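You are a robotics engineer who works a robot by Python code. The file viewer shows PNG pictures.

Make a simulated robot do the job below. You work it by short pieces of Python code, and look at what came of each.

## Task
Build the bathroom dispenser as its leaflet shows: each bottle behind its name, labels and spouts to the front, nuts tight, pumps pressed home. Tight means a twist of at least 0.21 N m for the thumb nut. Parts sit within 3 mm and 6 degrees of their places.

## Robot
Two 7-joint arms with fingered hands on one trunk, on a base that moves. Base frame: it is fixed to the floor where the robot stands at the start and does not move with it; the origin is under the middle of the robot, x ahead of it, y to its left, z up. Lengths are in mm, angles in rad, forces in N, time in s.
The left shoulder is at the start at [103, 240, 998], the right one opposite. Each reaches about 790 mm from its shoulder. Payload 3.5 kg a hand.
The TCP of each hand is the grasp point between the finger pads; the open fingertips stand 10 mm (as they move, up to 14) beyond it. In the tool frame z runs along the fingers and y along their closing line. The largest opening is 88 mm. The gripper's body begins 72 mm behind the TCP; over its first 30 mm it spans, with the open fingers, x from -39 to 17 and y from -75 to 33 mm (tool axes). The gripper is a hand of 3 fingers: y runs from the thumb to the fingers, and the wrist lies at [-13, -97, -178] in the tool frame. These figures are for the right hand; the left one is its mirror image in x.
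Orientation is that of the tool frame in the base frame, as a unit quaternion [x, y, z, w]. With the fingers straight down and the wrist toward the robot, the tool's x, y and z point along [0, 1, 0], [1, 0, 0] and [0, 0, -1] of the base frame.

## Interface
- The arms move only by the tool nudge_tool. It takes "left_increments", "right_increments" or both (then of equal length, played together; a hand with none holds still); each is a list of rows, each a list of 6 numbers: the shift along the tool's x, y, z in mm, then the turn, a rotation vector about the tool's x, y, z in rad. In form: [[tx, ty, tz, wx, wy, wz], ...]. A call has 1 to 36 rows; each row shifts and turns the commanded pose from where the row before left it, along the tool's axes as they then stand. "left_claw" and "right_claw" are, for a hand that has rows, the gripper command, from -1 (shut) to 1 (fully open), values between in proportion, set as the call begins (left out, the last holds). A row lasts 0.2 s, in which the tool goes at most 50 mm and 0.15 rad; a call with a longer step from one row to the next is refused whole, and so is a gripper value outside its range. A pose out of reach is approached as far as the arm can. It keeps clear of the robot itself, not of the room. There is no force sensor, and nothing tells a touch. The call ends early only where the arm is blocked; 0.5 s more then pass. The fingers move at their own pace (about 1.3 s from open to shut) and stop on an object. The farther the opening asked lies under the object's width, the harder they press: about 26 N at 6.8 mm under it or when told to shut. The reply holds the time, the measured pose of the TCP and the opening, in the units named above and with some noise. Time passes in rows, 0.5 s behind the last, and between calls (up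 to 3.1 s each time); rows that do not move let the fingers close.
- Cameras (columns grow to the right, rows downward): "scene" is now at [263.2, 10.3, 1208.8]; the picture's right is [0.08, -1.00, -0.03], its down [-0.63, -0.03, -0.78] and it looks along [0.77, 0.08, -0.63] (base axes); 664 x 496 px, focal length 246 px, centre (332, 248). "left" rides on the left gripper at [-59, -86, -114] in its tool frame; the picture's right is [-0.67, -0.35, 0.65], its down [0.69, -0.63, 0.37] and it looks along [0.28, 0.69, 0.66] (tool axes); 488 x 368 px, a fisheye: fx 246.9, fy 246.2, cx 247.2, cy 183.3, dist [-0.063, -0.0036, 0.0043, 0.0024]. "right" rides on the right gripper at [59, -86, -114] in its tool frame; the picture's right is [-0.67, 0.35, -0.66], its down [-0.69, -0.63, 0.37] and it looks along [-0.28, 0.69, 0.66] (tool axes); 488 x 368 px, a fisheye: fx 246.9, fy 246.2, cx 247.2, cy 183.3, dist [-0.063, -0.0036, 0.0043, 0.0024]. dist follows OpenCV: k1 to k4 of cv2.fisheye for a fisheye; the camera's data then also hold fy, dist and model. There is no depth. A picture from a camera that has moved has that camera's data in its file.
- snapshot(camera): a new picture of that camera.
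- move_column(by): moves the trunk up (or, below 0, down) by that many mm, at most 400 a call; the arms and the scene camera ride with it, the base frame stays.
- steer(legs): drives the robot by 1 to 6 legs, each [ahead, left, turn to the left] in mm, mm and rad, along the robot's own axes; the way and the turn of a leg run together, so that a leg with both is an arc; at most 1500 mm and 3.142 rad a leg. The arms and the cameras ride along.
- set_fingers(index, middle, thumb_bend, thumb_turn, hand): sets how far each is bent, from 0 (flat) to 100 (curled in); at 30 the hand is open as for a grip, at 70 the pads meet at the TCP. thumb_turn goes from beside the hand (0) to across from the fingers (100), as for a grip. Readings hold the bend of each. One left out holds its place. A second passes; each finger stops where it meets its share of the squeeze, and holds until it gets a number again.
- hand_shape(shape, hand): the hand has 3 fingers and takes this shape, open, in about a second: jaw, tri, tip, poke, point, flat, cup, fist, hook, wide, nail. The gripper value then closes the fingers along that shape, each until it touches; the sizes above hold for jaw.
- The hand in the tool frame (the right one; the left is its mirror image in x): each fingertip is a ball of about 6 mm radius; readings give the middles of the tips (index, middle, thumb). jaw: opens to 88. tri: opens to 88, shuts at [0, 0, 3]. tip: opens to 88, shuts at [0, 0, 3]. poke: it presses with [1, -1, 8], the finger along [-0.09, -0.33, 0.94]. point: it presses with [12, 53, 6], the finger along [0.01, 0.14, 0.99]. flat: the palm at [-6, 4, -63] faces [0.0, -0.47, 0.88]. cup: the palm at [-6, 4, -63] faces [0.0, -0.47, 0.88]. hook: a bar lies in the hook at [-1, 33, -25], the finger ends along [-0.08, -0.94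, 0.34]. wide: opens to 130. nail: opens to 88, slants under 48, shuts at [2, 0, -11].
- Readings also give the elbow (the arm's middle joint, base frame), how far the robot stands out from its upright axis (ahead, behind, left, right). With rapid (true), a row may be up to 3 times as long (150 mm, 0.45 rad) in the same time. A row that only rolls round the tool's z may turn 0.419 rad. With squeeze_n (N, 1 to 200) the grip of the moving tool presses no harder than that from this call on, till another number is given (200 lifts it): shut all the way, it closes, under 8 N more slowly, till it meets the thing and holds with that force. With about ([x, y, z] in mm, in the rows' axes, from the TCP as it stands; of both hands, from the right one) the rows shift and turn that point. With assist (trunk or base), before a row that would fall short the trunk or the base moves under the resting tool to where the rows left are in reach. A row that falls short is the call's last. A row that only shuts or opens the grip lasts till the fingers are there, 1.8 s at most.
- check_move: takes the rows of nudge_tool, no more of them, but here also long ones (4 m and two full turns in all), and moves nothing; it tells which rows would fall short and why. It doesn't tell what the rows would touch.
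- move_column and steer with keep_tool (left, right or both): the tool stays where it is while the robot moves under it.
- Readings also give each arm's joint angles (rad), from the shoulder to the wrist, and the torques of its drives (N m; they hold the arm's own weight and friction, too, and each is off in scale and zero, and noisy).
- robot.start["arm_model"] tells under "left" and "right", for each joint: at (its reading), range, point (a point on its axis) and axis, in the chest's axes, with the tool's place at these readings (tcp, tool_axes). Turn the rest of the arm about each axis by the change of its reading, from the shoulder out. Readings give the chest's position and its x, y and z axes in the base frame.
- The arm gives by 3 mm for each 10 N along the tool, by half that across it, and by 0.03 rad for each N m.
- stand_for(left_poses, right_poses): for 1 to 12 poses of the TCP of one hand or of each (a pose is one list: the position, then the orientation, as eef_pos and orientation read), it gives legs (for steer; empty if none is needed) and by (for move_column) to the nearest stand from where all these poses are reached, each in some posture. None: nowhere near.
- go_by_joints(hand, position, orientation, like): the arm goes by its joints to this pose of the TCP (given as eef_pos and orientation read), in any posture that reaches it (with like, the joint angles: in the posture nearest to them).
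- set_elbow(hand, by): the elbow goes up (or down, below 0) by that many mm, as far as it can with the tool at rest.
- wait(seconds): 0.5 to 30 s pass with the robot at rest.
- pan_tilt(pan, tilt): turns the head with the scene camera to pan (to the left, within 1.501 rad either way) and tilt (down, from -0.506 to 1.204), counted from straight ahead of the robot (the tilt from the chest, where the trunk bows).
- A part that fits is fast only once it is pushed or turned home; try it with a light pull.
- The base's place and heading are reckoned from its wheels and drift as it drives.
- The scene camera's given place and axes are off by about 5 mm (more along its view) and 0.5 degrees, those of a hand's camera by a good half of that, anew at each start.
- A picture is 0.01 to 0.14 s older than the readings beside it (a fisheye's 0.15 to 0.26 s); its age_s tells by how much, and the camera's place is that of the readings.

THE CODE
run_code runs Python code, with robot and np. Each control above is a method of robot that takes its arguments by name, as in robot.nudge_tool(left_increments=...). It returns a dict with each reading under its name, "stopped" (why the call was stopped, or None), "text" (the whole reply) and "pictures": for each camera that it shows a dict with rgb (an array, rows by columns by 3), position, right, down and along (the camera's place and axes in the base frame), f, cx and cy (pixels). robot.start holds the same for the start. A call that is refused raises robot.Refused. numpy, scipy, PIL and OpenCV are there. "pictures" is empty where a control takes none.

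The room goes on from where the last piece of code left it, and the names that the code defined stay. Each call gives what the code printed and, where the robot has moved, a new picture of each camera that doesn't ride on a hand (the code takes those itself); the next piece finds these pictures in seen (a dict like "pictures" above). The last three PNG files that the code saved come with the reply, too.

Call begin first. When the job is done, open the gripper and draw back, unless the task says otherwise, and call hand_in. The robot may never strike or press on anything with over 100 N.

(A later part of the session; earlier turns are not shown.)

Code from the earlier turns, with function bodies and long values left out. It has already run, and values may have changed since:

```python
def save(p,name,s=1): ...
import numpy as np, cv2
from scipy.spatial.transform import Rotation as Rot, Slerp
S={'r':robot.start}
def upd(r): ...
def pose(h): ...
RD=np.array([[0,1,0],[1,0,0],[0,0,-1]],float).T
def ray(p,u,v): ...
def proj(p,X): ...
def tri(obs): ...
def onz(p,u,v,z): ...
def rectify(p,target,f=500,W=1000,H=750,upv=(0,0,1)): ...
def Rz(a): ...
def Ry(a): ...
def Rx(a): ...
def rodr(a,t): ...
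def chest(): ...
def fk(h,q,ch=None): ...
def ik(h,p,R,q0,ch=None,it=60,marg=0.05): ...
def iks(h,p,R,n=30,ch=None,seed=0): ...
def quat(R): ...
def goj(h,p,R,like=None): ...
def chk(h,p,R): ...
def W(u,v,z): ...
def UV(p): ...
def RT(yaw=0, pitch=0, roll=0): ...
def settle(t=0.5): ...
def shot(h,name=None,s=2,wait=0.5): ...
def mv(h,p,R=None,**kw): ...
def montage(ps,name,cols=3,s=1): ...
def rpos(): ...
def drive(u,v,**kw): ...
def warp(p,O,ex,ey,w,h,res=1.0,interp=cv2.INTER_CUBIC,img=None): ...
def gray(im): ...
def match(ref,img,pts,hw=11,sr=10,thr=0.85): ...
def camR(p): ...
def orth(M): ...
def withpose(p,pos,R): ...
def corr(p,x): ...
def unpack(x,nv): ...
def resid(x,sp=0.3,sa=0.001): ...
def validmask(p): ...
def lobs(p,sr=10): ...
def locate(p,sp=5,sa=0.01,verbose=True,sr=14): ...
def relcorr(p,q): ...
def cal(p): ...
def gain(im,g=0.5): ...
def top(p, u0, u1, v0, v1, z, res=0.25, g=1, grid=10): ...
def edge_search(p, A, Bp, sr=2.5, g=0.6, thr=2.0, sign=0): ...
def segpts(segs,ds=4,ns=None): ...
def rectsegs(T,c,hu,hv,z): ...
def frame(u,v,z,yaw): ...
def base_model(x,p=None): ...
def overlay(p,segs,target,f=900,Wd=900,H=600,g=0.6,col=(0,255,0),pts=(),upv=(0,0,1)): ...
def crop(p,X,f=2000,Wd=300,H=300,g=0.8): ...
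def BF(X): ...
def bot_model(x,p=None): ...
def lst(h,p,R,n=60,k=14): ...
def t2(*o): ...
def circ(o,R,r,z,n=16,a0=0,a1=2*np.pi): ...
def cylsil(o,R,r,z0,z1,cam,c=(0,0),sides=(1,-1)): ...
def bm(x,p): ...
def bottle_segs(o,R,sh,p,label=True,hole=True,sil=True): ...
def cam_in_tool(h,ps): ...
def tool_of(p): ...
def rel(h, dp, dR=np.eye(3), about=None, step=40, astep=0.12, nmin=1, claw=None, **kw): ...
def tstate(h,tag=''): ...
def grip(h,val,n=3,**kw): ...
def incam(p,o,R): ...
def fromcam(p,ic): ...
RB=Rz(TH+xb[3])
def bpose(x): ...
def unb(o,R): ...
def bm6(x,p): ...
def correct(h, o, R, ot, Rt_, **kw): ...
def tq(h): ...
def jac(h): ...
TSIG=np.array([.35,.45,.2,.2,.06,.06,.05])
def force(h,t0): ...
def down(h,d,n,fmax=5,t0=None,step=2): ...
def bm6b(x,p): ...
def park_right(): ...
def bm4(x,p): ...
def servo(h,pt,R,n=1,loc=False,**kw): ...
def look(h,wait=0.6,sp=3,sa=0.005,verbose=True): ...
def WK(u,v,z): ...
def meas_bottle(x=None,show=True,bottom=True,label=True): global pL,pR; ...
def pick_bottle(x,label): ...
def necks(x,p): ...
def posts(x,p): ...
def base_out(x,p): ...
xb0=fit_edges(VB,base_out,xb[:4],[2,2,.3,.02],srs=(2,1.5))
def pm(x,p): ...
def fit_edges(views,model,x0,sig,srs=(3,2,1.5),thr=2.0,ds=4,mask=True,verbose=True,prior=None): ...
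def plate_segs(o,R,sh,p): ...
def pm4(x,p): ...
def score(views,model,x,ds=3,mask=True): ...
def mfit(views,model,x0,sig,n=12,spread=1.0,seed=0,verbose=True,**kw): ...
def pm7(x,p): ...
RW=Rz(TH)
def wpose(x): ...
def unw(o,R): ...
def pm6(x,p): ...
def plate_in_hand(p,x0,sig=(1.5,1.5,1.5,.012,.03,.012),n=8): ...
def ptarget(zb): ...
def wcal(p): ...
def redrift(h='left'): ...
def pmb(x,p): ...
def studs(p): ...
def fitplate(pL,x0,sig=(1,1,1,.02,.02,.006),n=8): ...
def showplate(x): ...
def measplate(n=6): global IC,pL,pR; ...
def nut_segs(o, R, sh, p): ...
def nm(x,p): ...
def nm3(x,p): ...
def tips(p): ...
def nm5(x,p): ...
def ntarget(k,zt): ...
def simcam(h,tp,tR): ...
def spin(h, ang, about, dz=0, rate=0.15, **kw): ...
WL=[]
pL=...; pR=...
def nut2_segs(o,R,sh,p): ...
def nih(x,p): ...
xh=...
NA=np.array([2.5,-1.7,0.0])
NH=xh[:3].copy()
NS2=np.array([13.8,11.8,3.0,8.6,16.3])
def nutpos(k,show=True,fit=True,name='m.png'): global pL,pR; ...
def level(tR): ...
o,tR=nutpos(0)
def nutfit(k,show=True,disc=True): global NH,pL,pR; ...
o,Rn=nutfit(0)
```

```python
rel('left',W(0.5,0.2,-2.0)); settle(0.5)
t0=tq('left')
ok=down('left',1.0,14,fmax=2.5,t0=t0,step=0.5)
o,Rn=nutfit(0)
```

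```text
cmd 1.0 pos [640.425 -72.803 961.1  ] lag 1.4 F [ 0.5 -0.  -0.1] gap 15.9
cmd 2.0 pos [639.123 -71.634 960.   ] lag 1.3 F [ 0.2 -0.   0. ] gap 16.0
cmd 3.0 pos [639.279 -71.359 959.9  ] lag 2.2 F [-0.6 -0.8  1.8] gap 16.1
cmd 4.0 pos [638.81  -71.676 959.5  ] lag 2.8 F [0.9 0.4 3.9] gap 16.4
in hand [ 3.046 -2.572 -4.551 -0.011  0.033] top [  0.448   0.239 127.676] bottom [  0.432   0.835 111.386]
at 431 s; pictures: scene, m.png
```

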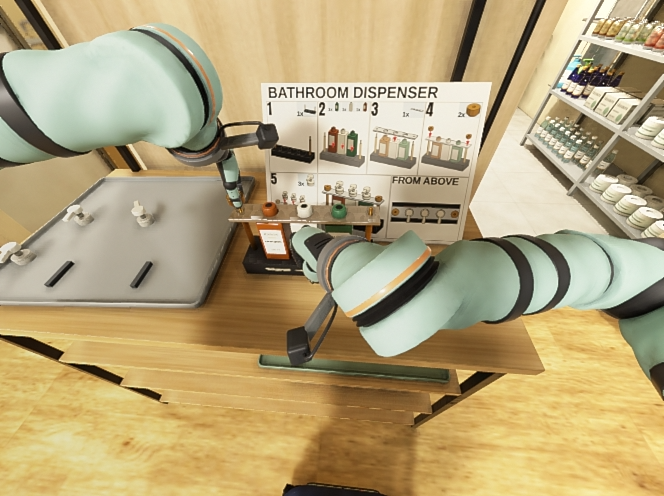

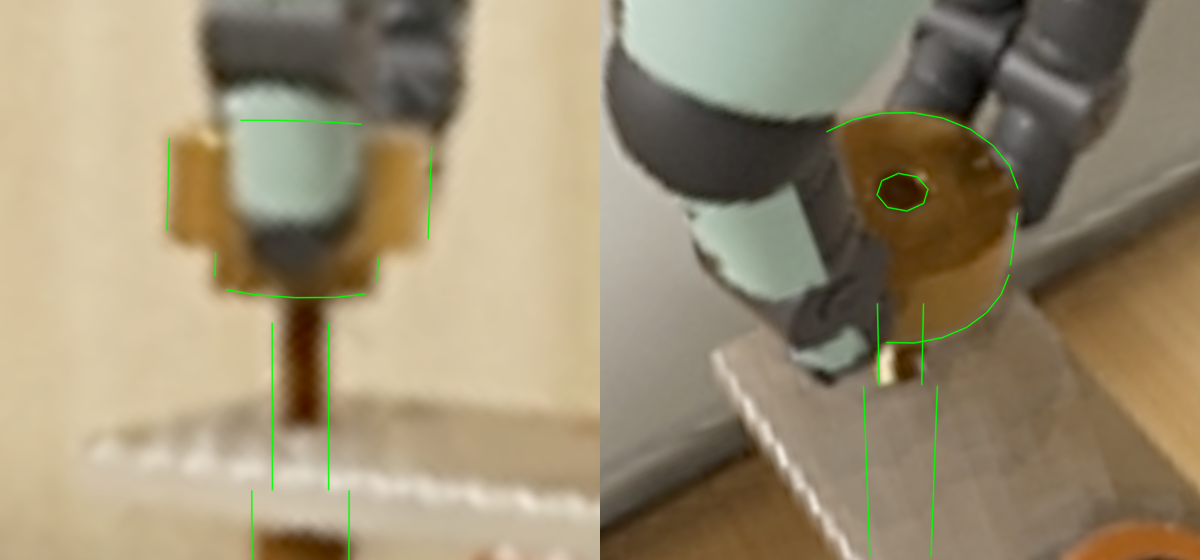

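```python
rel('left',W(0,0,2.0)); rel('left',W(-0.45,-0.7,0)); settle(0.5)
o,Rn=nutfit(0,show=False); print(force('left',t0))
ok=down('left',0.8,8,fmax=3,t0=t0,step=0.5)
o,Rn=nutfit(0)
```

```text
in hand [ 3.482 -2.758 -4.271 -0.015  0.025] top [  0.613   0.544 127.877] bottom [  0.694   1.057 111.585]
[ 0.212 -0.016  0.173]
cmd 0.8 pos [638.582 -72.854 958.9  ] lag -0.4 F [0.  0.1 1.1] gap 16.1
cmd 1.6 pos [639.564 -73.044 958.2  ] lag -0.3 F [-0.2 -1.   0.6] gap 16.1
cmd 2.4 pos [639.054 -73.047 957.9  ] lag 0.2 F [-0.2 -1.5  0.7] gap 16.1
cmd 3.2 pos [638.465 -72.933 955.8  ] lag -1.1 F [ 0.8 -0.6 -0. ] gap 16.2
cmd 4.0 pos [638.921 -73.734 955.   ] lag -1.1 F [-0.6  0.3  0.6] gap 16.2
cmd 4.8 pos [639.688 -73.984 953.8  ] lag -1.5 F [0.3 0.3 0.4] gap 16.2
cmd 5.6 pos [639.862 -73.61  953.8  ] lag -0.7 F [ 0.  -0.8  0.1] gap 16.2
cmd 6.4 pos [639.371 -73.516 953.8  ] lag 0.1 F [ 0.5 -0.  -0. ] gap 16.2
in hand [ 3.408 -3.051 -4.027 -0.011  0.014] top [ -0.297  -0.456 121.281] bottom [ -0.195  -0.14  104.984]
at 438 s; pictures: scene, m.png
```

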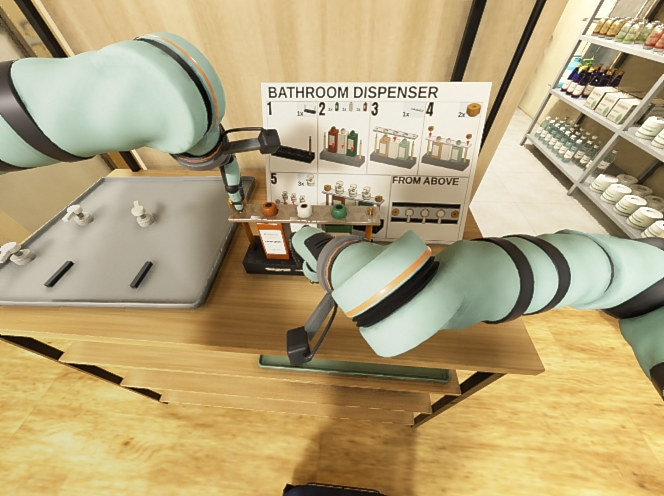

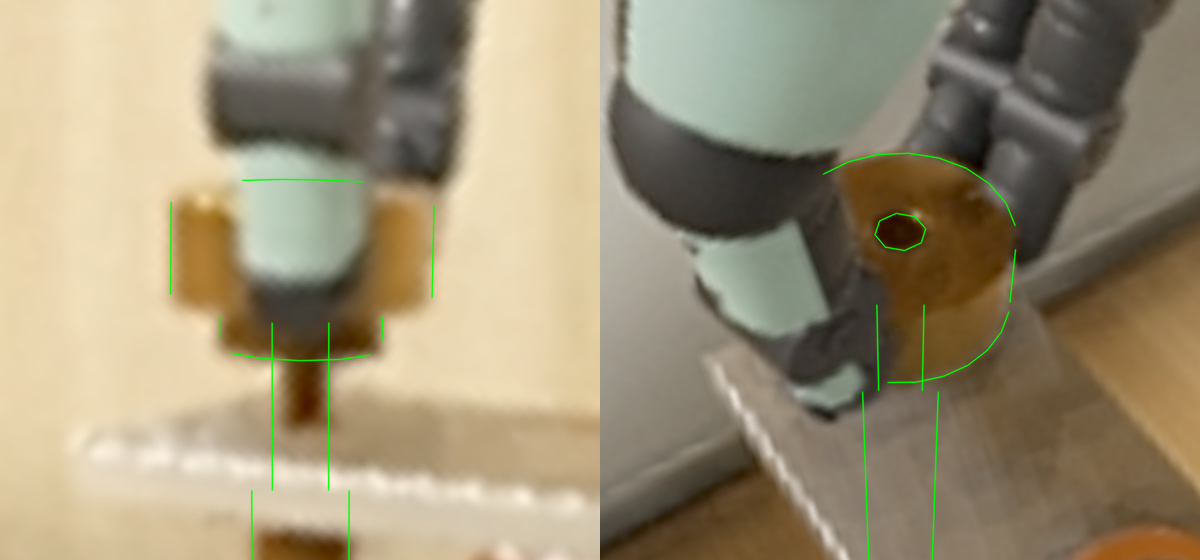

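```python
ok=down('left',0.8,12,fmax=2.5,t0=t0,step=0.5)
o,Rn=nutfit(0)
```

```text
cmd 0.8 pos [640.47  -73.626 953.1  ] lag -0.0 F [-0.1  0.2  0.3] gap 16.2
cmd 1.6 pos [639.19 -72.87 952.4 ] lag 0.1 F [-0.  -0.   0.4] gap 16.1
cmd 2.4 pos [639.269 -72.987 952.4  ] lag 0.9 F [ 0.4 -0.4 -0.1] gap 16.1
cmd 3.2 pos [638.785 -73.912 950.2  ] lag -0.5 F [ 0.4 -1.5 -1.1] gap 16.2
cmd 4.0 pos [638.589 -73.874 950.2  ] lag 0.3 F [ 2.3 -2.  -0.5] gap 16.2
cmd 4.8 pos [638.589 -73.874 950.   ] lag 0.9 F [ 2.2 -1.7  1.3] gap 16.2
cmd 5.6 pos [638.785 -73.912 949.7  ] lag 1.4 F [-0.7 -1.2  3.6] gap 16.2
in hand [ 3.142 -3.5   -4.308 -0.019  0.01 ] top [ -0.7    -1.048 117.668] bottom [ -0.425  -0.733 101.373]
at 442 s; pictures: scene, m.png
```

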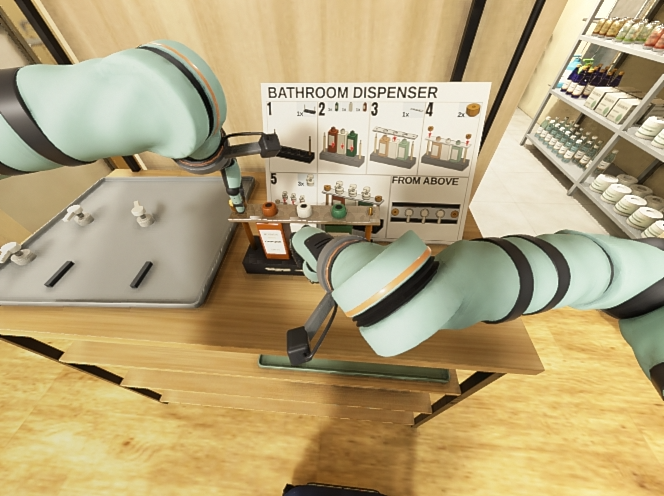

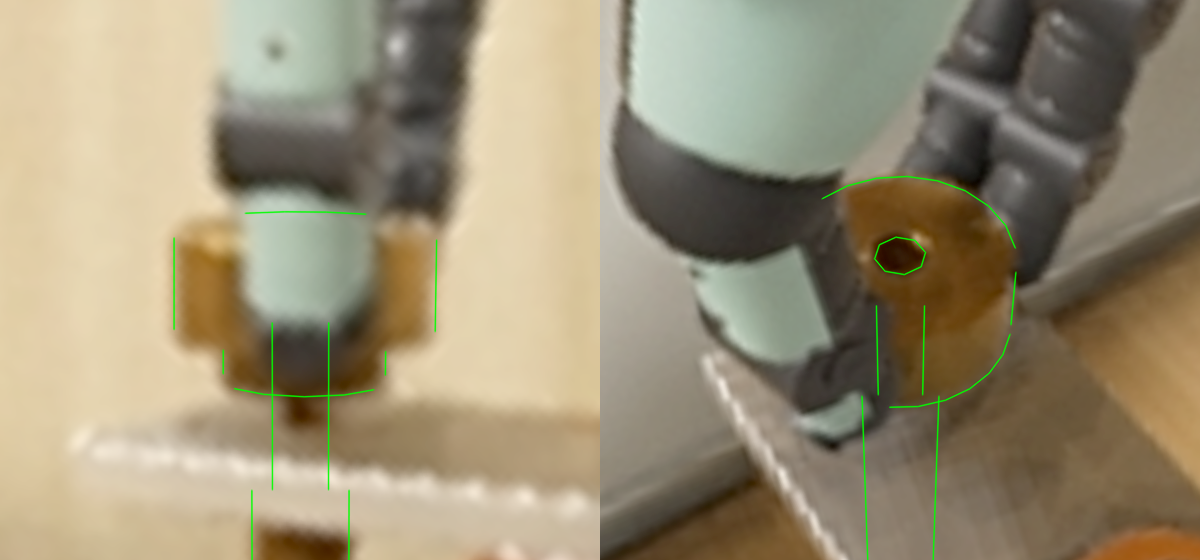

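```python
def yaw(h):
    R=RW.T@pose(h)[1]; return float(np.arctan2(R[1,1],R[0,1]))
LOG=[]
def stroke(h,ang,about,dz=0,n=3,rate=0.12,tag=''):
    for i in range(n):
        r=spin(h,ang/n,about,dz/n,rate); LOG.append((tag,yaw(h),tq(h),pose(h)[0],r[h+'_joint angles'],r[h+'_bend']))
        print(tag,'yaw %.2f'%yaw(h),UV(pose(h)[0]),tq(h),r[h+'_finger_gap'])
        if r['stopped']: break
rel('left',W(0.3,0.4,0))
print(tq('left'))
stroke('left',1.8,NA,0.3,n=4,tag='s0')
o,Rn=nutfit(0,disc=False)
```

```text
[10.58  2.46  3.21 -1.45 -0.08 -0.24 -0.11]
s0 yaw -0.05 [638.871 -75.048 949.7  ] [10.5   5.21  3.98 -1.99 -0.6  -0.48 -0.19] 16.1
s0 yaw -0.50 [636.793 -75.258 949.4  ] [ 9.5   5.74  3.71 -2.22 -0.76 -0.28 -0.2 ] 16.2
s0 yaw -0.95 [634.883 -74.074 949.1  ] [10.33  4.96  4.   -1.66 -0.55 -0.02 -0.2 ] 16.1
s0 yaw -1.39 [633.651 -74.65  949.1  ] [12.25  5.56  4.48 -1.44 -0.64  0.17 -0.23] 16.1
in hand [ 3.186 -3.431 -4.205 -0.005  0.011] top [ -1.204   0.336 117.316] bottom [ -0.973   0.128 101.019]
at 448 s; pictures: scene, m.png
```

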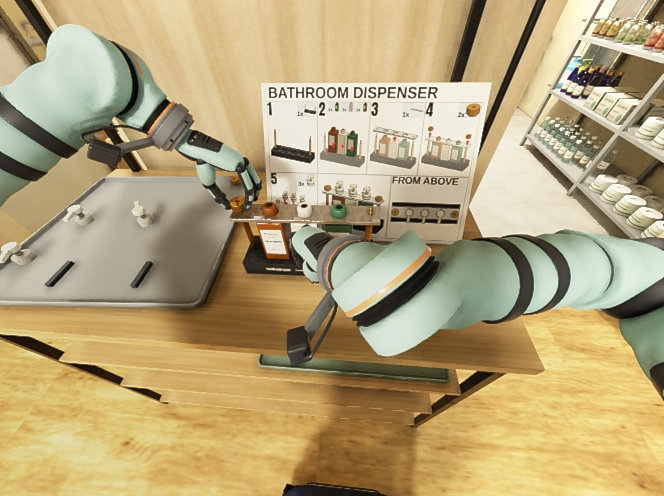

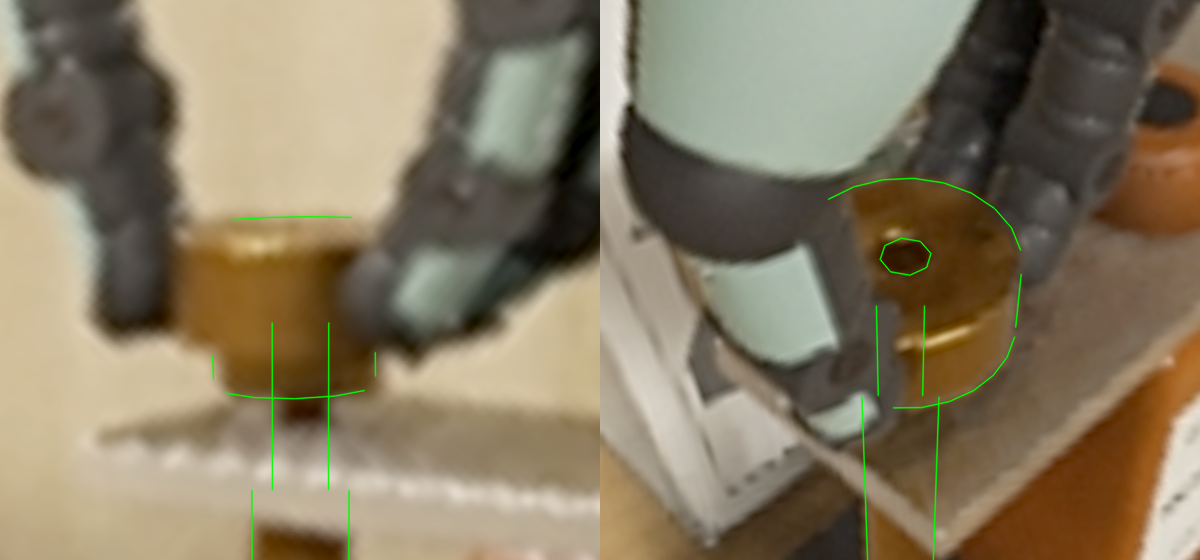

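```python
def claw(h,v,n=1,**kw): return upd(robot.nudge_tool(**{h+'_increments':[[0]*6]*n,h+'_claw':v},**kw))
r=claw('left',0.0,2); print(r['left_finger_gap'],r['left_fingertips'],tq('left'))
rel('left',[0,0,0.8])
spin('left',-2.1,NA)
def nutworld(k,z0,show=True,xy=(0,0)):
    global pR,pL
    pR=look('right',verbose=False); pL=look('left',wait=0,verbose=False); tp,tR=tool_of(pL)
    for q in (pL,pR): q['mask']=np.ones((368,488))
    pR['disc']=False; pL['nt1']=0.3
    def m(x,p): return nut2_segs(ntarget(k,0)+RB@x[:3],RB,NS2,p)
    x=mfit([pL,pR],m,[xy[0],xy[1],z0],[1,1,1],n=3,ds=1.5,srs=(2,1.5),verbose=False); o=ntarget(k,0)+RB@x
    print('nut top',x,'in tool',tR.T@(o-tp),'tilt',UV(tR[:,2])[:2])
    if show: montage([overlay(q,m(x,q)+studs(q),ntarget(k,112),f=f_,Wd=600,H=560,g=0.7) for q,f_ in [(pR,2600),(pL,1300)]],'m.png',2)
    return x,o,tp,tR
xN,o,tp,tR=nutworld(0,117.3)
def basecheck(ps):
    return fit_edges(ps,base_out,xb0[:4],[2,2,.3,.02],srs=(3,1.5))
pR['low']=True; print(xb0); basecheck([pR,pL])
```

```text
43.9 [[-4.8, 27.3, 2.7], [8.7, 27.4, 2.5], [-0.7, -29.4, 2.1]] [13.09  5.21  4.49 -0.28  0.22  0.23 -0.03]
nut top [ -0.236  -0.428 117.101] in tool [ 3.09  -3.637 -5.404] tilt [ 0.002 -0.006]
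[ 632.214 -184.101  836.672    0.014]
fit [ 632.917 -184.004  837.613    0.017] n 188 med px 0.22
at 454 s; pictures: scene, m.png
```

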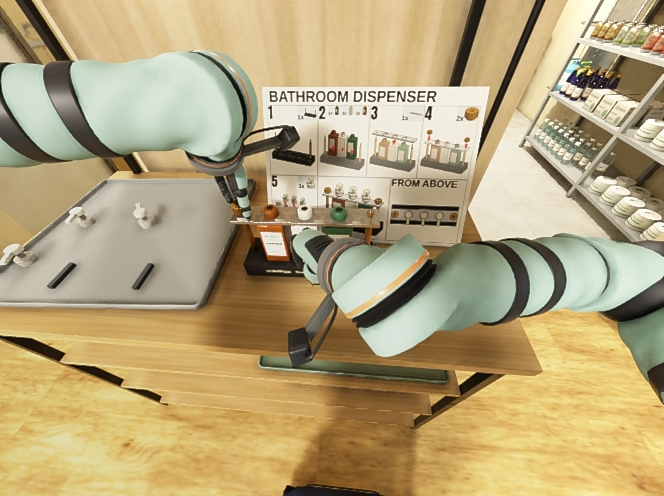

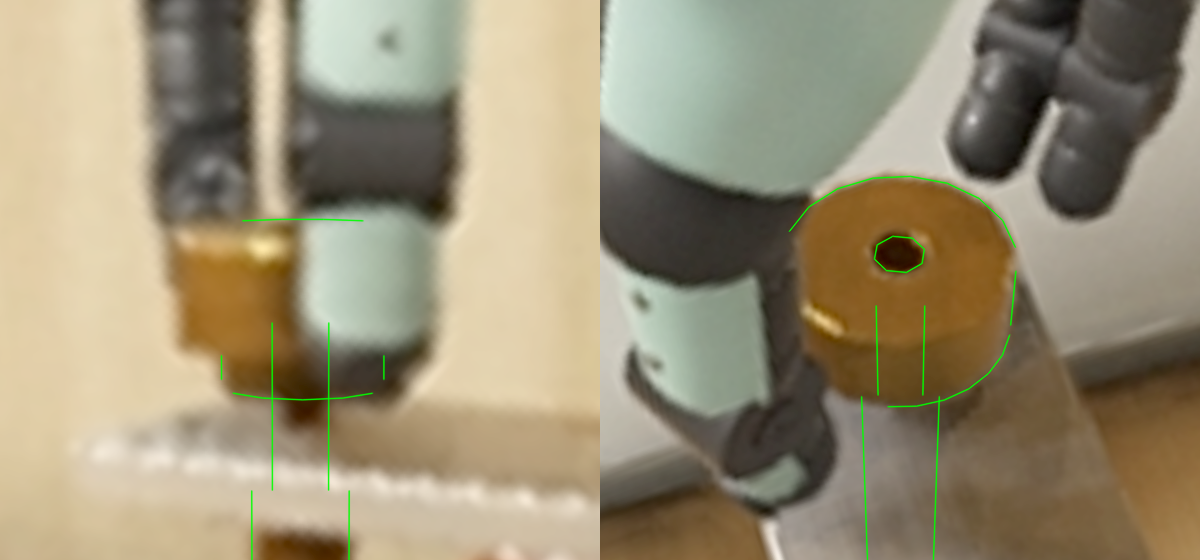

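```python
NT=np.array([3.0,-2.8,-4.0])
def wrench(h,d):
    Jv,Jw=jac(h); A=np.c_[Jv/1000,Jw]/TSIG[:,None]; A=np.r_[A,np.c_[np.zeros((3,3)),np.diag([1/0.1,1/0.1,1/2.])]]
    w=np.linalg.lstsq(A,np.r_[-d/TSIG,0,0,0],rcond=None)[0]; return UV(w[:3]).round(1),UV(w[3:]).round(2)
def cycle(k,st,ang=2.1,sq=14,press=0.6,dz=0.4,show=False):
    xN,o,tp,tR=st
    rel('left',o-(tp+tR@NT),level(tR),step=3)
    t0=tq('left')
    claw('left',-1,2,squeeze_n=sq); w1=wrench('left',tq('left')-t0); g=S['r']['left_finger_gap']
    rel('left',[0,0,-press])
    r=spin('left',ang,NA,dz,0.12); t1=tq('left'); b=r['left_fingertips']
    claw('left',0.0,2); w2=wrench('left',t1-tq('left'))
    print('  gap',g,'after close',*w1,'end of stroke',*w2,'yaw %.2f'%yaw('left'))
    spin('left',-ang,NA,-press)
    return nutworld(k,xN[2]-dz,show,xN[:2])
st=(xN,o,tp,tR)
for i in range(4): st=cycle(0,st,show=i==3)
```

```text
gap 20.7 after close [-0.  -0.1 -0.9] [ 0.03 -0.02  0.05] end of stroke [-2.1 -0.3 -1.6] [-0.   -0.05  0.05] yaw -1.40
nut top [ -0.262  -0.361 116.671] in tool [ 2.389 -2.594 -3.45 ] tilt [0.006 0.   ]
  gap 21.2 after close [-0.8 -0.5 -0.7] [ 0.04  0.08 -0.04] end of stroke [-7.9  1.  -0.9] [-0.05 -0.02  0.2 ] yaw -1.40
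nut top [ -0.176  -0.283 116.397] in tool [ 3.566 -3.291 -4.541] tilt [-0.004  0.005]
  gap 19.8 after close [ 0.3  0.5 -0.6] [-0.08 -0.04 -0.08] end of stroke [-2.8  0.2 -1.5] [-0.04 -0.02  0.09] yaw -1.40
nut top [ -0.265  -0.336 116.025] in tool [ 2.45  -2.921 -3.797] tilt [-0.002 -0.001]
  gap 21.5 after close [-0.4 -0.2 -1.5] [ 0.03 -0.05 -0.02] end of stroke [-6.7  0.6  1. ] [-0.04  0.01  0.17] yaw -1.40
nut top [ -0.387  -0.682 115.905] in tool [ 3.121 -2.2   -4.8  ] tilt [ 0.    -0.004]
at 502 s; pictures: scene, m.png
```

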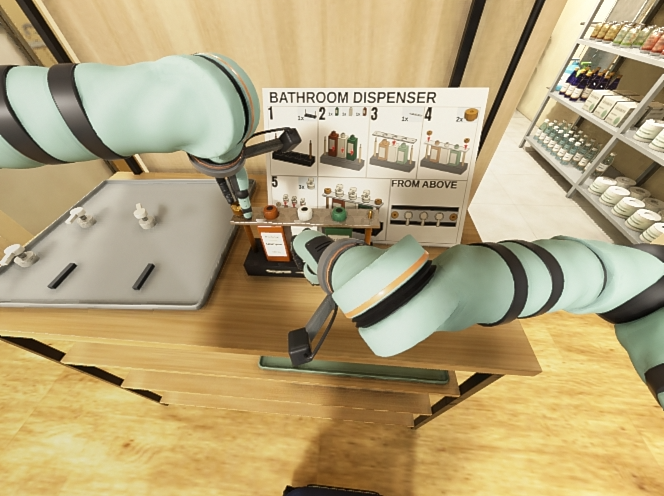

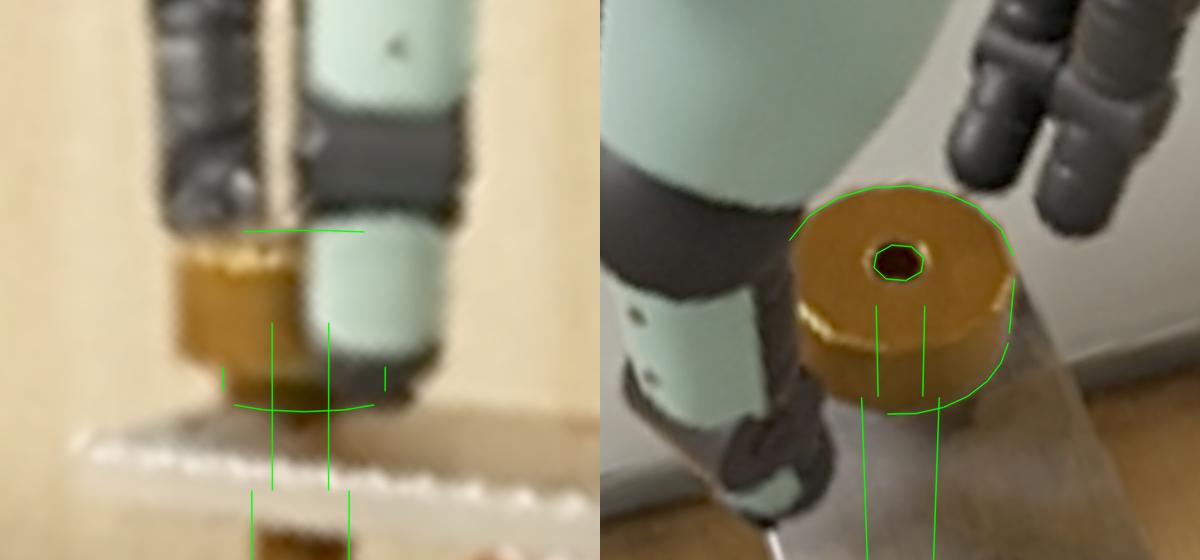

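```python
def spin2(h,ang,about,shift,rate=0.12,**kw):
    n=max(1,int(np.ceil(abs(ang)/rate))); R=pose(h)[1]; rows=[]
    for i in range(n):
        rows.append([float(a) for a in R.T@np.array(shift)/n]+[0,0,ang/n]); R=R@Rz(ang/n)
    r=upd(robot.nudge_tool(**{h+'_increments':rows},about=[float(a) for a in about],**kw))
    if r['stopped'] or 'out of reach' in r['text']: print('SPIN',r['stopped'],[l for l in r['text'].split('\n') if 'out of reach' in l])
    return r
def cycle(k,st,ang=2.1,sq=14,press=0.6,dz=0.33,show=False,sh=(-0.7,0)):
    xN,o,tp,tR=st
    e=o-(tp+tR@NT); rel('left',e*(0.5 if np.linalg.norm(e)<2 else 1),Rot.from_rotvec(0.5*Rot.from_matrix(level(tR)).as_rotvec()).as_matrix(),step=3)
    t0=tq('left')
    claw('left',-1,2,squeeze_n=sq); w1=wrench('left',tq('left')-t0); g=S['r']['left_finger_gap']
    rel('left',[0,0,-press])
    r=spin2('left',ang,NA,W(sh[0],sh[1],-dz)); t1=tq('left'); b=r['left_fingertips']
    claw('left',0.0,2); w2=wrench('left',t1-tq('left'))
    print('  gap',g,'after close',*w1,'end of stroke',*w2,'yaw %.2f'%yaw('left'),'tips',b)
    spin2('left',-ang,NA,W(-sh[0],-sh[1],press),rate=0.15)
    return nutworld(k,xN[2]-dz,show,xN[:2])
for i in range(6): st=cycle(0,st,show=i==5)
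```

```text
gap 15.5 after close [ 0.2 -0.6  0.2] [-0.01 -0.04  0.04] end of stroke [-4.2 -1.4 -0.8] [0.01 0.03 0.15] yaw -1.39 tips [[-5.3, 11.0, 4.1], [9.5, 14.5, 2.8], [-1.0, -18.8, 1.9]]
nut top [ -0.215  -0.294 115.44 ] in tool [ 3.684 -3.432 -4.64 ] tilt [-0.002  0.004]
  gap 19.8 after close [-2.2 -0.2 -0.7] [ 0.05 -0.09  0.04] end of stroke [-5.5  2.   0.7] [-0.04 -0.05  0.21] yaw -1.40 tips [[-6.1, 12.1, 3.0], [9.0, 14.4, 2.8], [-1.3, -18.0, 2.4]]
nut top [ -0.149  -0.32  115.064] in tool [ 3.097 -2.627 -4.885] tilt [ 0.006 -0.005]
  gap 17.9 after close [-0.1 -0.9 -0.1] [ 0.1  -0.02  0.1 ] end of stroke [-5.6  0.1 -1.4] [ 0.   -0.02  0.17] yaw -1.39 tips [[-5.4, 13.5, 3.0], [9.3, 14.2, 3.4], [0.1, -17.8, 2.7]]
nut top [ -0.287  -0.422 114.849] in tool [ 2.503 -2.655 -4.778] tilt [-0.002  0.001]
  gap 16.2 after close [-0.5  0.6  1. ] [-0.03 -0.03  0.04] end of stroke [-3.3  0.2 -0.5] [-0.04  0.02  0.08] yaw -1.39 tips [[-6.9, 10.7, 3.7], [10.2, 15.2, 3.2], [-2.1, -18.0, 2.3]]
nut top [ -0.109  -0.425 114.403] in tool [ 3.444 -2.183 -4.648] tilt [-0.002 -0.001]
  gap 19.5 after close [-0.1 -2.6 -1. ] [ 0.02 -0.03  0.01] end of stroke [-3.1  1.1 -0.1] [-0.03 -0.03  0.14] yaw -1.39 tips [[-5.6, 13.8, 2.9], [9.2, 14.7, 3.0], [1.3, -17.2, 3.0]]
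nut top [ -0.077  -0.358 114.051] in tool [ 2.295 -3.024 -3.535] tilt [-0.002  0.   ]
  gap 18.4 after close [ 0.4 -0.3  0. ] [ 0.01 -0.01  0.02] end of stroke [ 1.1 -1.2 -0.4] [ 0.02 -0.    0.03] yaw -1.39 tips [[-5.3, 13.0, 3.5], [8.9, 14.0, 2.2], [-0.4, -18.5, 2.7]]
nut top [ -0.29   -0.7   114.126] in tool [ 3.123 -3.032 -5.539] tilt [-0.001 -0.003]
at 576 s; pictures: scene, m.png
```

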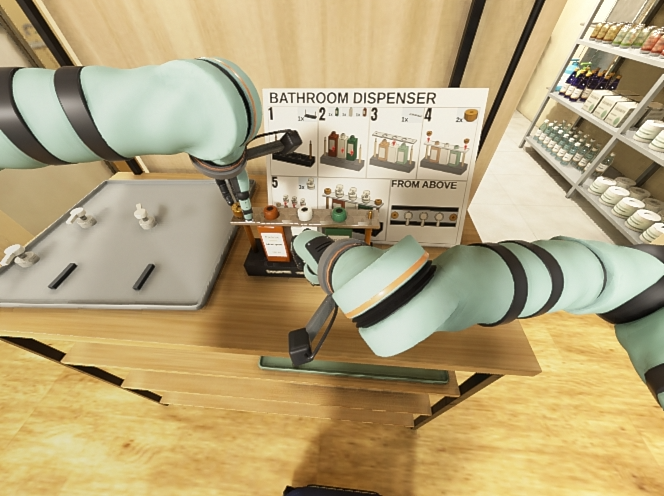

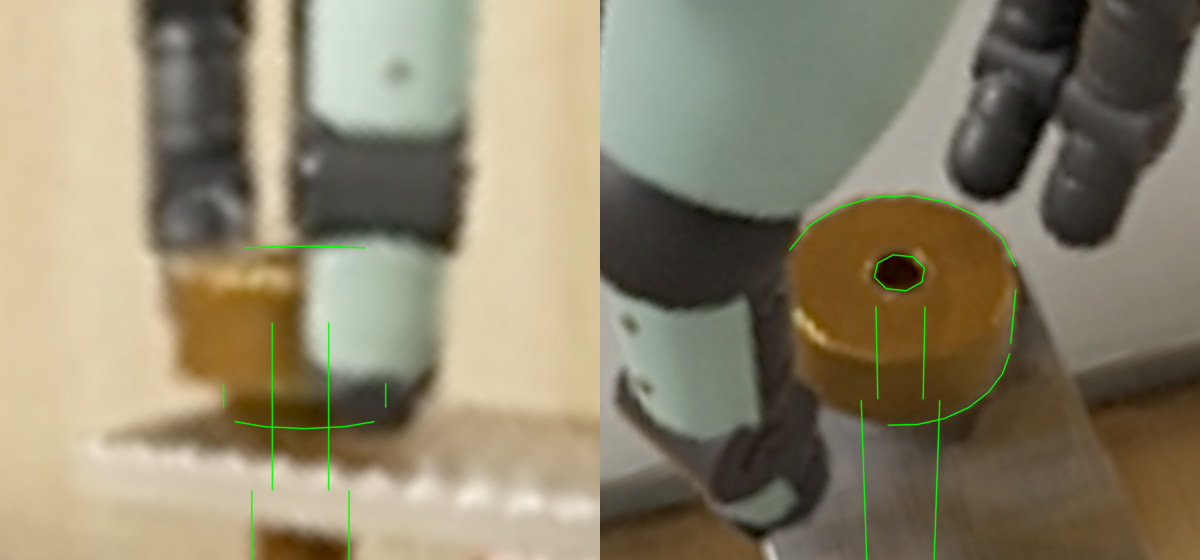

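```python
def cycle(k,st,ang=2.1,sq=14,press=0.6,dz=0.33,show=False,sh=(-1.1,0)):
    global TZ
    xN,o,tp,tR=st
    e=o-(tp+tR@NT); rel('left',e*(0.5 if np.linalg.norm(e)<2 else 1),Rot.from_rotvec(0.5*Rot.from_matrix(level(tR)).as_rotvec()).as_matrix(),step=3)
    t0=tq('left')
    claw('left',-1,2,squeeze_n=sq); g=S['r']['left_finger_gap']
    if press: rel('left',[0,0,-press])
    r=spin2('left',ang,NA,W(sh[0],sh[1],-dz)); t1=tq('left'); b=r['left_fingertips']; t1=(t1+tq(settle() and 'left'))/2
    claw('left',0.0,2); t2_=tq('left'); t2_=(t2_+tq(settle() and 'left'))/2; w2=wrench('left',t1-t2_); TZ=w2[1][2]+0.027*w2[0][0]
    print('  gap',g,'end of stroke',*w2,'TZ %.2f'%TZ,'dtq',t1-t2_,'yaw %.2f'%yaw('left'),'tips',b)
    spin2('left',-ang,NA,W(-sh[0],-sh[1],press),rate=0.15)
    return nutworld(k,xN[2]-dz,show,xN[:2])
for i in range(6):
    st=cycle(0,st,show=True)
    if TZ>0.12: break
```

```text
gap 17.8 end of stroke [-2.6  0.2 -1.3] [-0.02 -0.01  0.1 ] TZ 0.03 dtq [ 1.1    0.11   0.49  -0.535 -0.245  0.175 -0.14 ] yaw -1.39 tips [[-5.3, 11.7, 3.5], [10.3, 15.0, 2.8], [-0.4, -17.6, 2.8]]
nut top [ -0.135  -0.295 113.415] in tool [ 2.88  -3.077 -3.92 ] tilt [0.007 0.006]
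  gap 18.5 end of stroke [-1.   0.4  1.6] [0.01 0.02 0.09] TZ 0.06 dtq [-0.54   0.015 -0.51   0.09  -0.175 -0.05  -0.125] yaw -1.39 tips [[-5.1, 12.1, 4.1], [8.9, 12.8, 3.0], [-1.8, -17.6, 1.7]]
nut top [ -0.307  -0.58  113.526] in tool [ 3.619 -3.778 -4.697] tilt [-0.005  0.002]
  gap 19.4 end of stroke [-8.7 -5.3 -0.5] [ 0.05 -0.    0.14] TZ -0.09 dtq [-0.02   3.11   0.12  -2.975 -1.79  -0.375 -0.435] yaw -1.39 tips [[-4.0, 6.1, 0.8], [9.7, 12.6, 4.2], [-8.1, -4.2, -0.9]]
nut top [ -0.009  -0.495 113.381] in tool [ 2.832 -2.573 -5.278] tilt [-0.001  0.002]
  gap 19.3 end of stroke [ -3.3 -10.5  -2.1] [0.11 0.01 0.08] TZ -0.01 dtq [-0.405  5.835  0.045 -2.82  -1.565 -1.17  -0.325] yaw -1.39 tips [[-6.4, 4.5, 2.1], [9.0, 9.7, 3.2], [-10.0, 1.8, -3.0]]
nut top [ -0.063  -0.428 113.124] in tool [ 3.22  -2.37  -5.256] tilt [ 0.001 -0.004]
  gap 16.9 end of stroke [ -4.7 -10.9  -1. ] [0.05 0.05 0.06] TZ -0.07 dtq [-0.635  5.99  -0.275 -3.035 -1.985 -1.31  -0.38 ] yaw -1.39 tips [[-5.1, 6.3, 2.4], [9.8, 9.8, 2.4], [-10.3, 3.0, -3.0]]
nut top [ -0.148  -0.504 113.432] in tool [ 2.883 -2.877 -4.907] tilt [0.002 0.003]
  gap 20.3 end of stroke [-1.6 -9.8 -1. ] [0.08 0.06 0.03] TZ -0.01 dtq [-1.13   5.565 -0.175 -2.11  -1.41  -1.225 -0.27 ] yaw -1.39 tips [[-4.6, 6.7, 2.4], [8.8, 8.7, 2.4], [-10.4, 3.2, -4.7]]
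nut top [ -0.104  -0.45  113.36 ] in tool [ 2.685 -3.296 -4.982] tilt [-0.002  0.002]
at 658 s; pictures: scene, m.png
```

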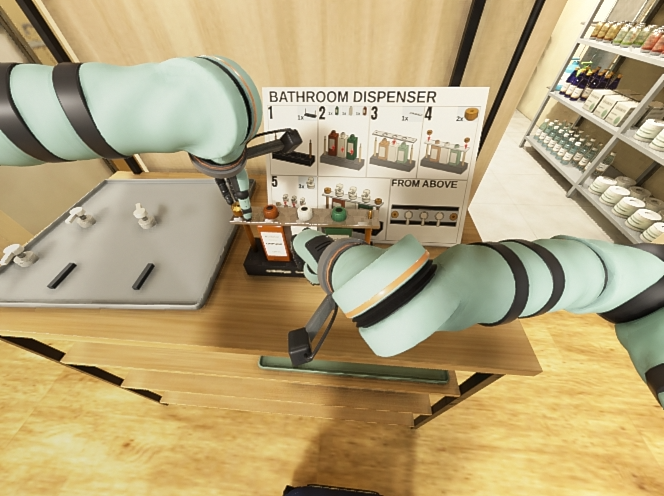

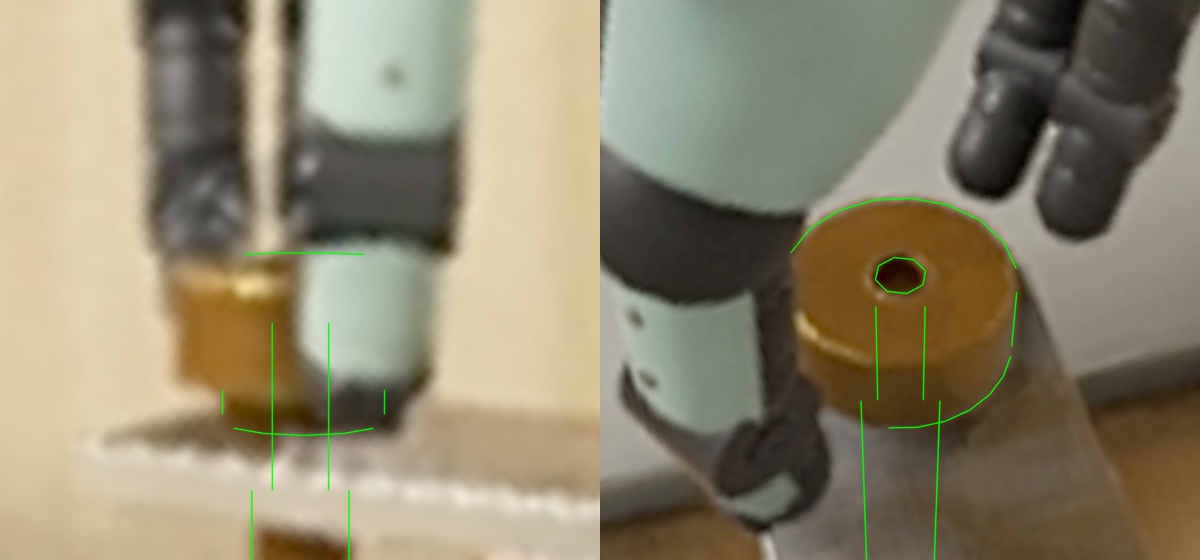

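```python
pR['low']=True; basecheck([pR,pL])
rel('left',[0,0,60],step=15); mv('left',WK(640,-60,1020),RT(0),claw=1)
mv('right',WK(500,-300,930),RT(0.6,0.3)); mv('right',WK(510,-400,1020),RT(0.6,0.1)); print(S['r']['right_joint angles'])
drive(140,-140)
V2=[]
for p_,R_ in [(W(820,120,930),RT(-0.3)),(W(880,90,880),RT(0,0.1))]:
    mv('left',p_,R_,quiet=True); V2.append(cal(shot('left',wait=1.0))); print(UV(pose('left')[0]),V2[-1]['q'])
montage([top(p,850,970,10,140,818,0.2,0.8) for p in V2],'m.png',2); save(V2[1],'a.png',2)
```

```text
fit [ 633.11  -183.93   837.465    0.015] n 188 med px 0.22
left t 661.2 pos [ 642.3   66.3 1021.6] q [0.637, 0.77, -0.002, 0.003] gap 86.2 stopped None
right t 662.6 pos [ 548.3 -199.   929.2] q [0.377, 0.913, 0.142, 0.058] gap 12.1 stopped None
right t 663.9 pos [ 582.2 -291.9 1021.8] q [0.38, 0.924, 0.045, 0.018] gap 12.1 stopped None
[1.562, 1.152, -0.361, 2.279, 2.182, -2.047, 1.504]
robot [ 140.598 -140.954    0.01 ] None
[821.183 121.414 929.9  ] [ 1.667  1.243 -0.99   1.473  1.82  -1.391  0.742]
[880.7    88.415 878.8  ] [ 1.665  1.033 -1.089  1.347  1.424 -1.295  1.124]
at 672 s; pictures: scene, m.png, a.png
```

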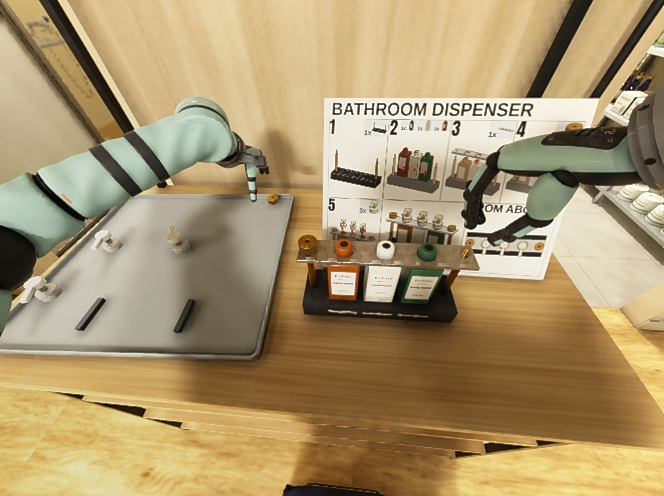

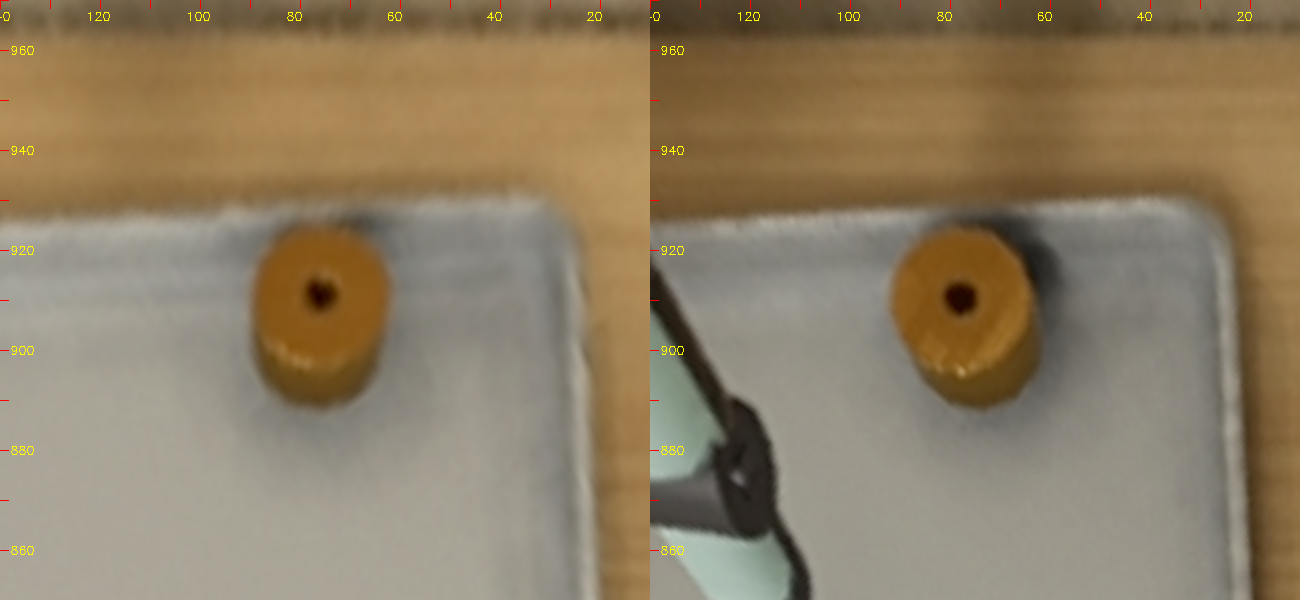

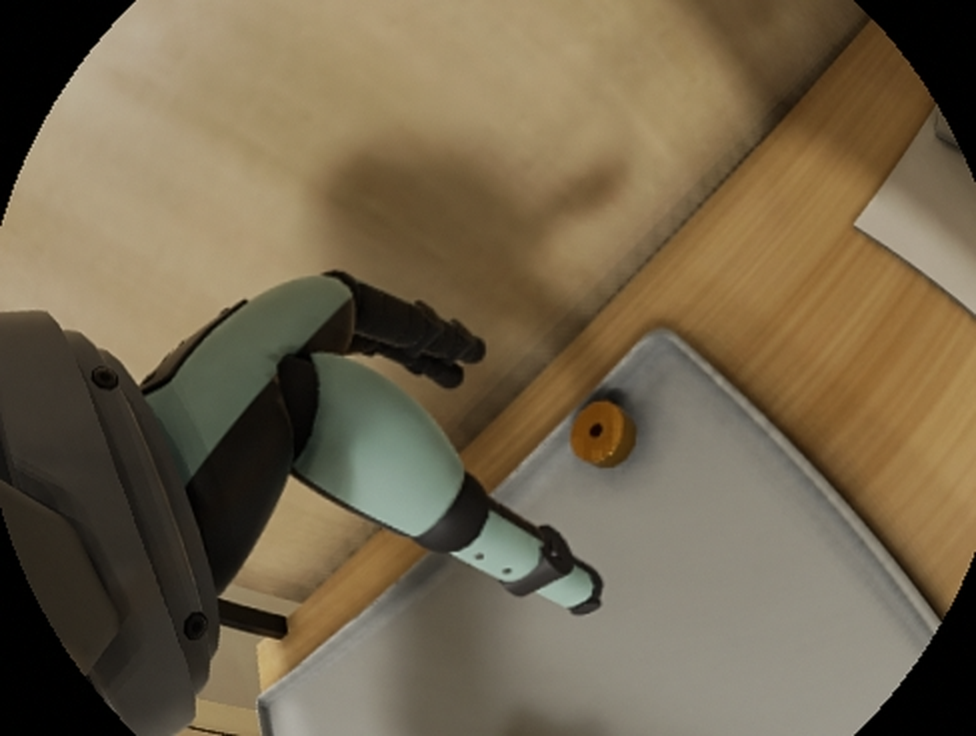

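```python
def nutm(x,p): return nut2_segs(W(*x[:3]),RW,NS2,p)
for p in V2: p.update(nt1=0.1,nb0=1.3)
x=mfit(V2[1:],nutm,[908.5,76.3,821],[1.5,1.5,.5],n=4,ds=1.5,srs=(2,1.5))
mv('left',W(x[0]+1,x[1]-1,860),RT(0),claw=-0.9); claw('left',-0.9,2,squeeze_n=5); print(S['r']['left_fingertips'],S['r']['left_joint angles'])
servo('left',W(x[0]+2,x[1]-1,838),RT(0),step=8); settle()
t0=tq('left'); ok=down('left',1.0,16,fmax=3,t0=t0,step=0.5)
p=cal(shot('left')); save(overlay(p,nutm(x,p),W(*x[:3]),f=1000,Wd=800,H=600,g=0.8,pts=tips(p)),'a.png')
```

```text
score 0.244 [907.704  76.949 821.302]
  score 0.245 [907.708  76.952 821.297]
  score 0.245 [907.709  76.951 821.297]
left t 673.1 pos [879.5 248.5 858.8] q [0.634, 0.774, -0.001, 0.001] gap 16.5 stopped None
[[-5.9, 8.2, 3.0], [8.8, 7.9, 3.0], [0.0, -9.5, 3.2]] [1.716, 0.857, -1.094, 1.028, 1.513, -1.325, 0.972]
servo err [  1.614   0.293 -23.051]
cmd 1.0 pos [908.927  78.476 836.4  ] lag 0.5 F [-0.4  0.   0.4] gap 3.9
cmd 2.0 pos [908.031  77.529 836.4  ] lag 1.5 F [ 0.1 -0.3 -0.1] gap 3.9
cmd 3.0 pos [907.131  77.091 835.3  ] lag 1.4 F [ 0.2 -0.2  0.2] gap 3.9
cmd 4.0 pos [907.385  77.348 834.4  ] lag 1.5 F [ 0.2 -0.2  0.2] gap 3.9
cmd 5.0 pos [907.245  77.68  832.   ] lag 0.1 F [ 0.2 -0.2  0.2] gap 3.9
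cmd 6.0 pos [908.401  77.864 831.   ] lag 0.1 F [0.1 0.  0.2] gap 3.9
cmd 7.0 pos [908.05   77.627 830.9  ] lag 1.0 F [-0.7  0.1  2.2] gap 3.9
cmd 8.0 pos [907.068  77.817 830.9  ] lag 2.0 F [-0.   0.4  4.1] gap 3.9
at 682 s; pictures: scene, a.png
```

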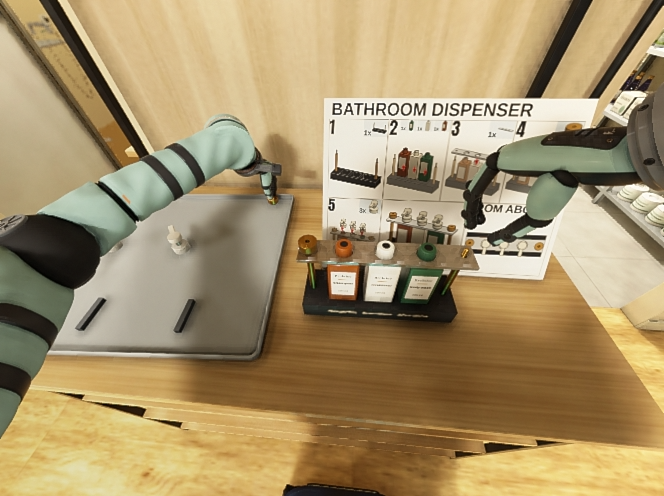

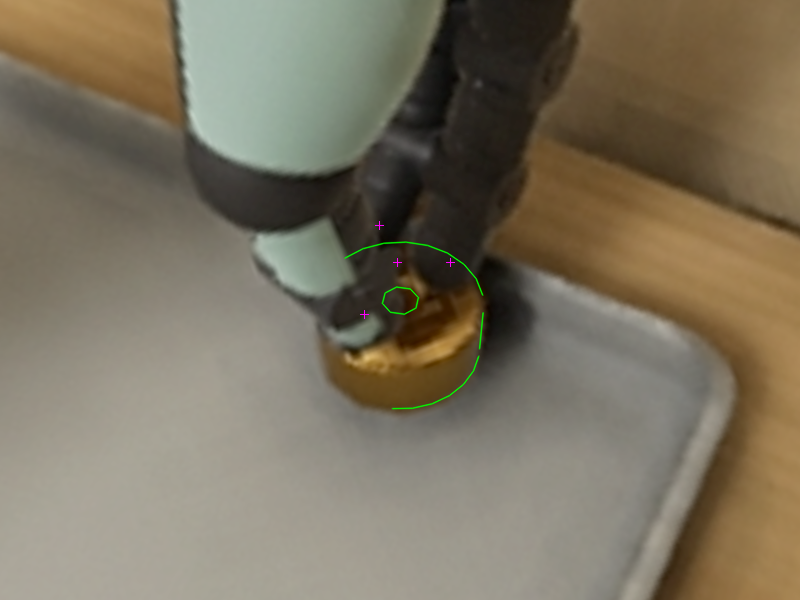

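```python
rel('left',W(-15,0,0),step=2); print(force('left',t0))
p=cal(shot('left')); x1=x+[-15,0,0]; save(overlay(p,nutm(x1,p),W(*x1[:3]),f=1000,Wd=800,H=600,g=0.8,pts=tips(p)),'a.png')
```

```text
[ 1.097 -0.703  2.353]
at 684 s; pictures: scene, a.png
```

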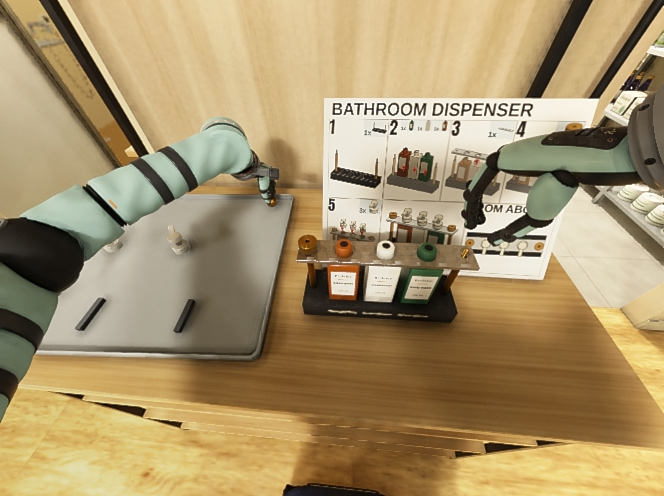

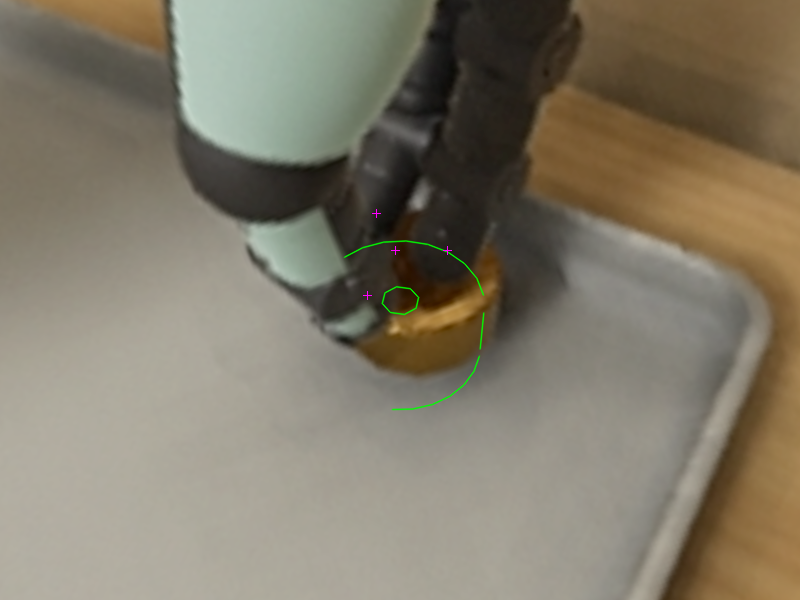

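```python
def nut_on_tray(x0,h=40):
    p=cal(shot('left')); p.update(nt1=0.6,nb0=1.0,mask=np.ones((368,488)))
    x=mfit([p],nutm,x0,[4,3,.4],n=12,ds=1.5,srs=(3,2,1.5),verbose=False); print('nut',x,'score',score([p],nutm,x,1.5))
    save(overlay(p,nutm(x,p),W(*x[:3]),f=1000,Wd=800,H=600,g=0.8,pts=tips(p)),'a.png'); return x,p
rel('left',[0,0,25],step=6)
x,p=nut_on_tray(x+[-7,0,0])
```

```text
nut [898.908  76.929 821.43 ] score 0.39128810691270416
at 686 s; pictures: scene, a.png
```

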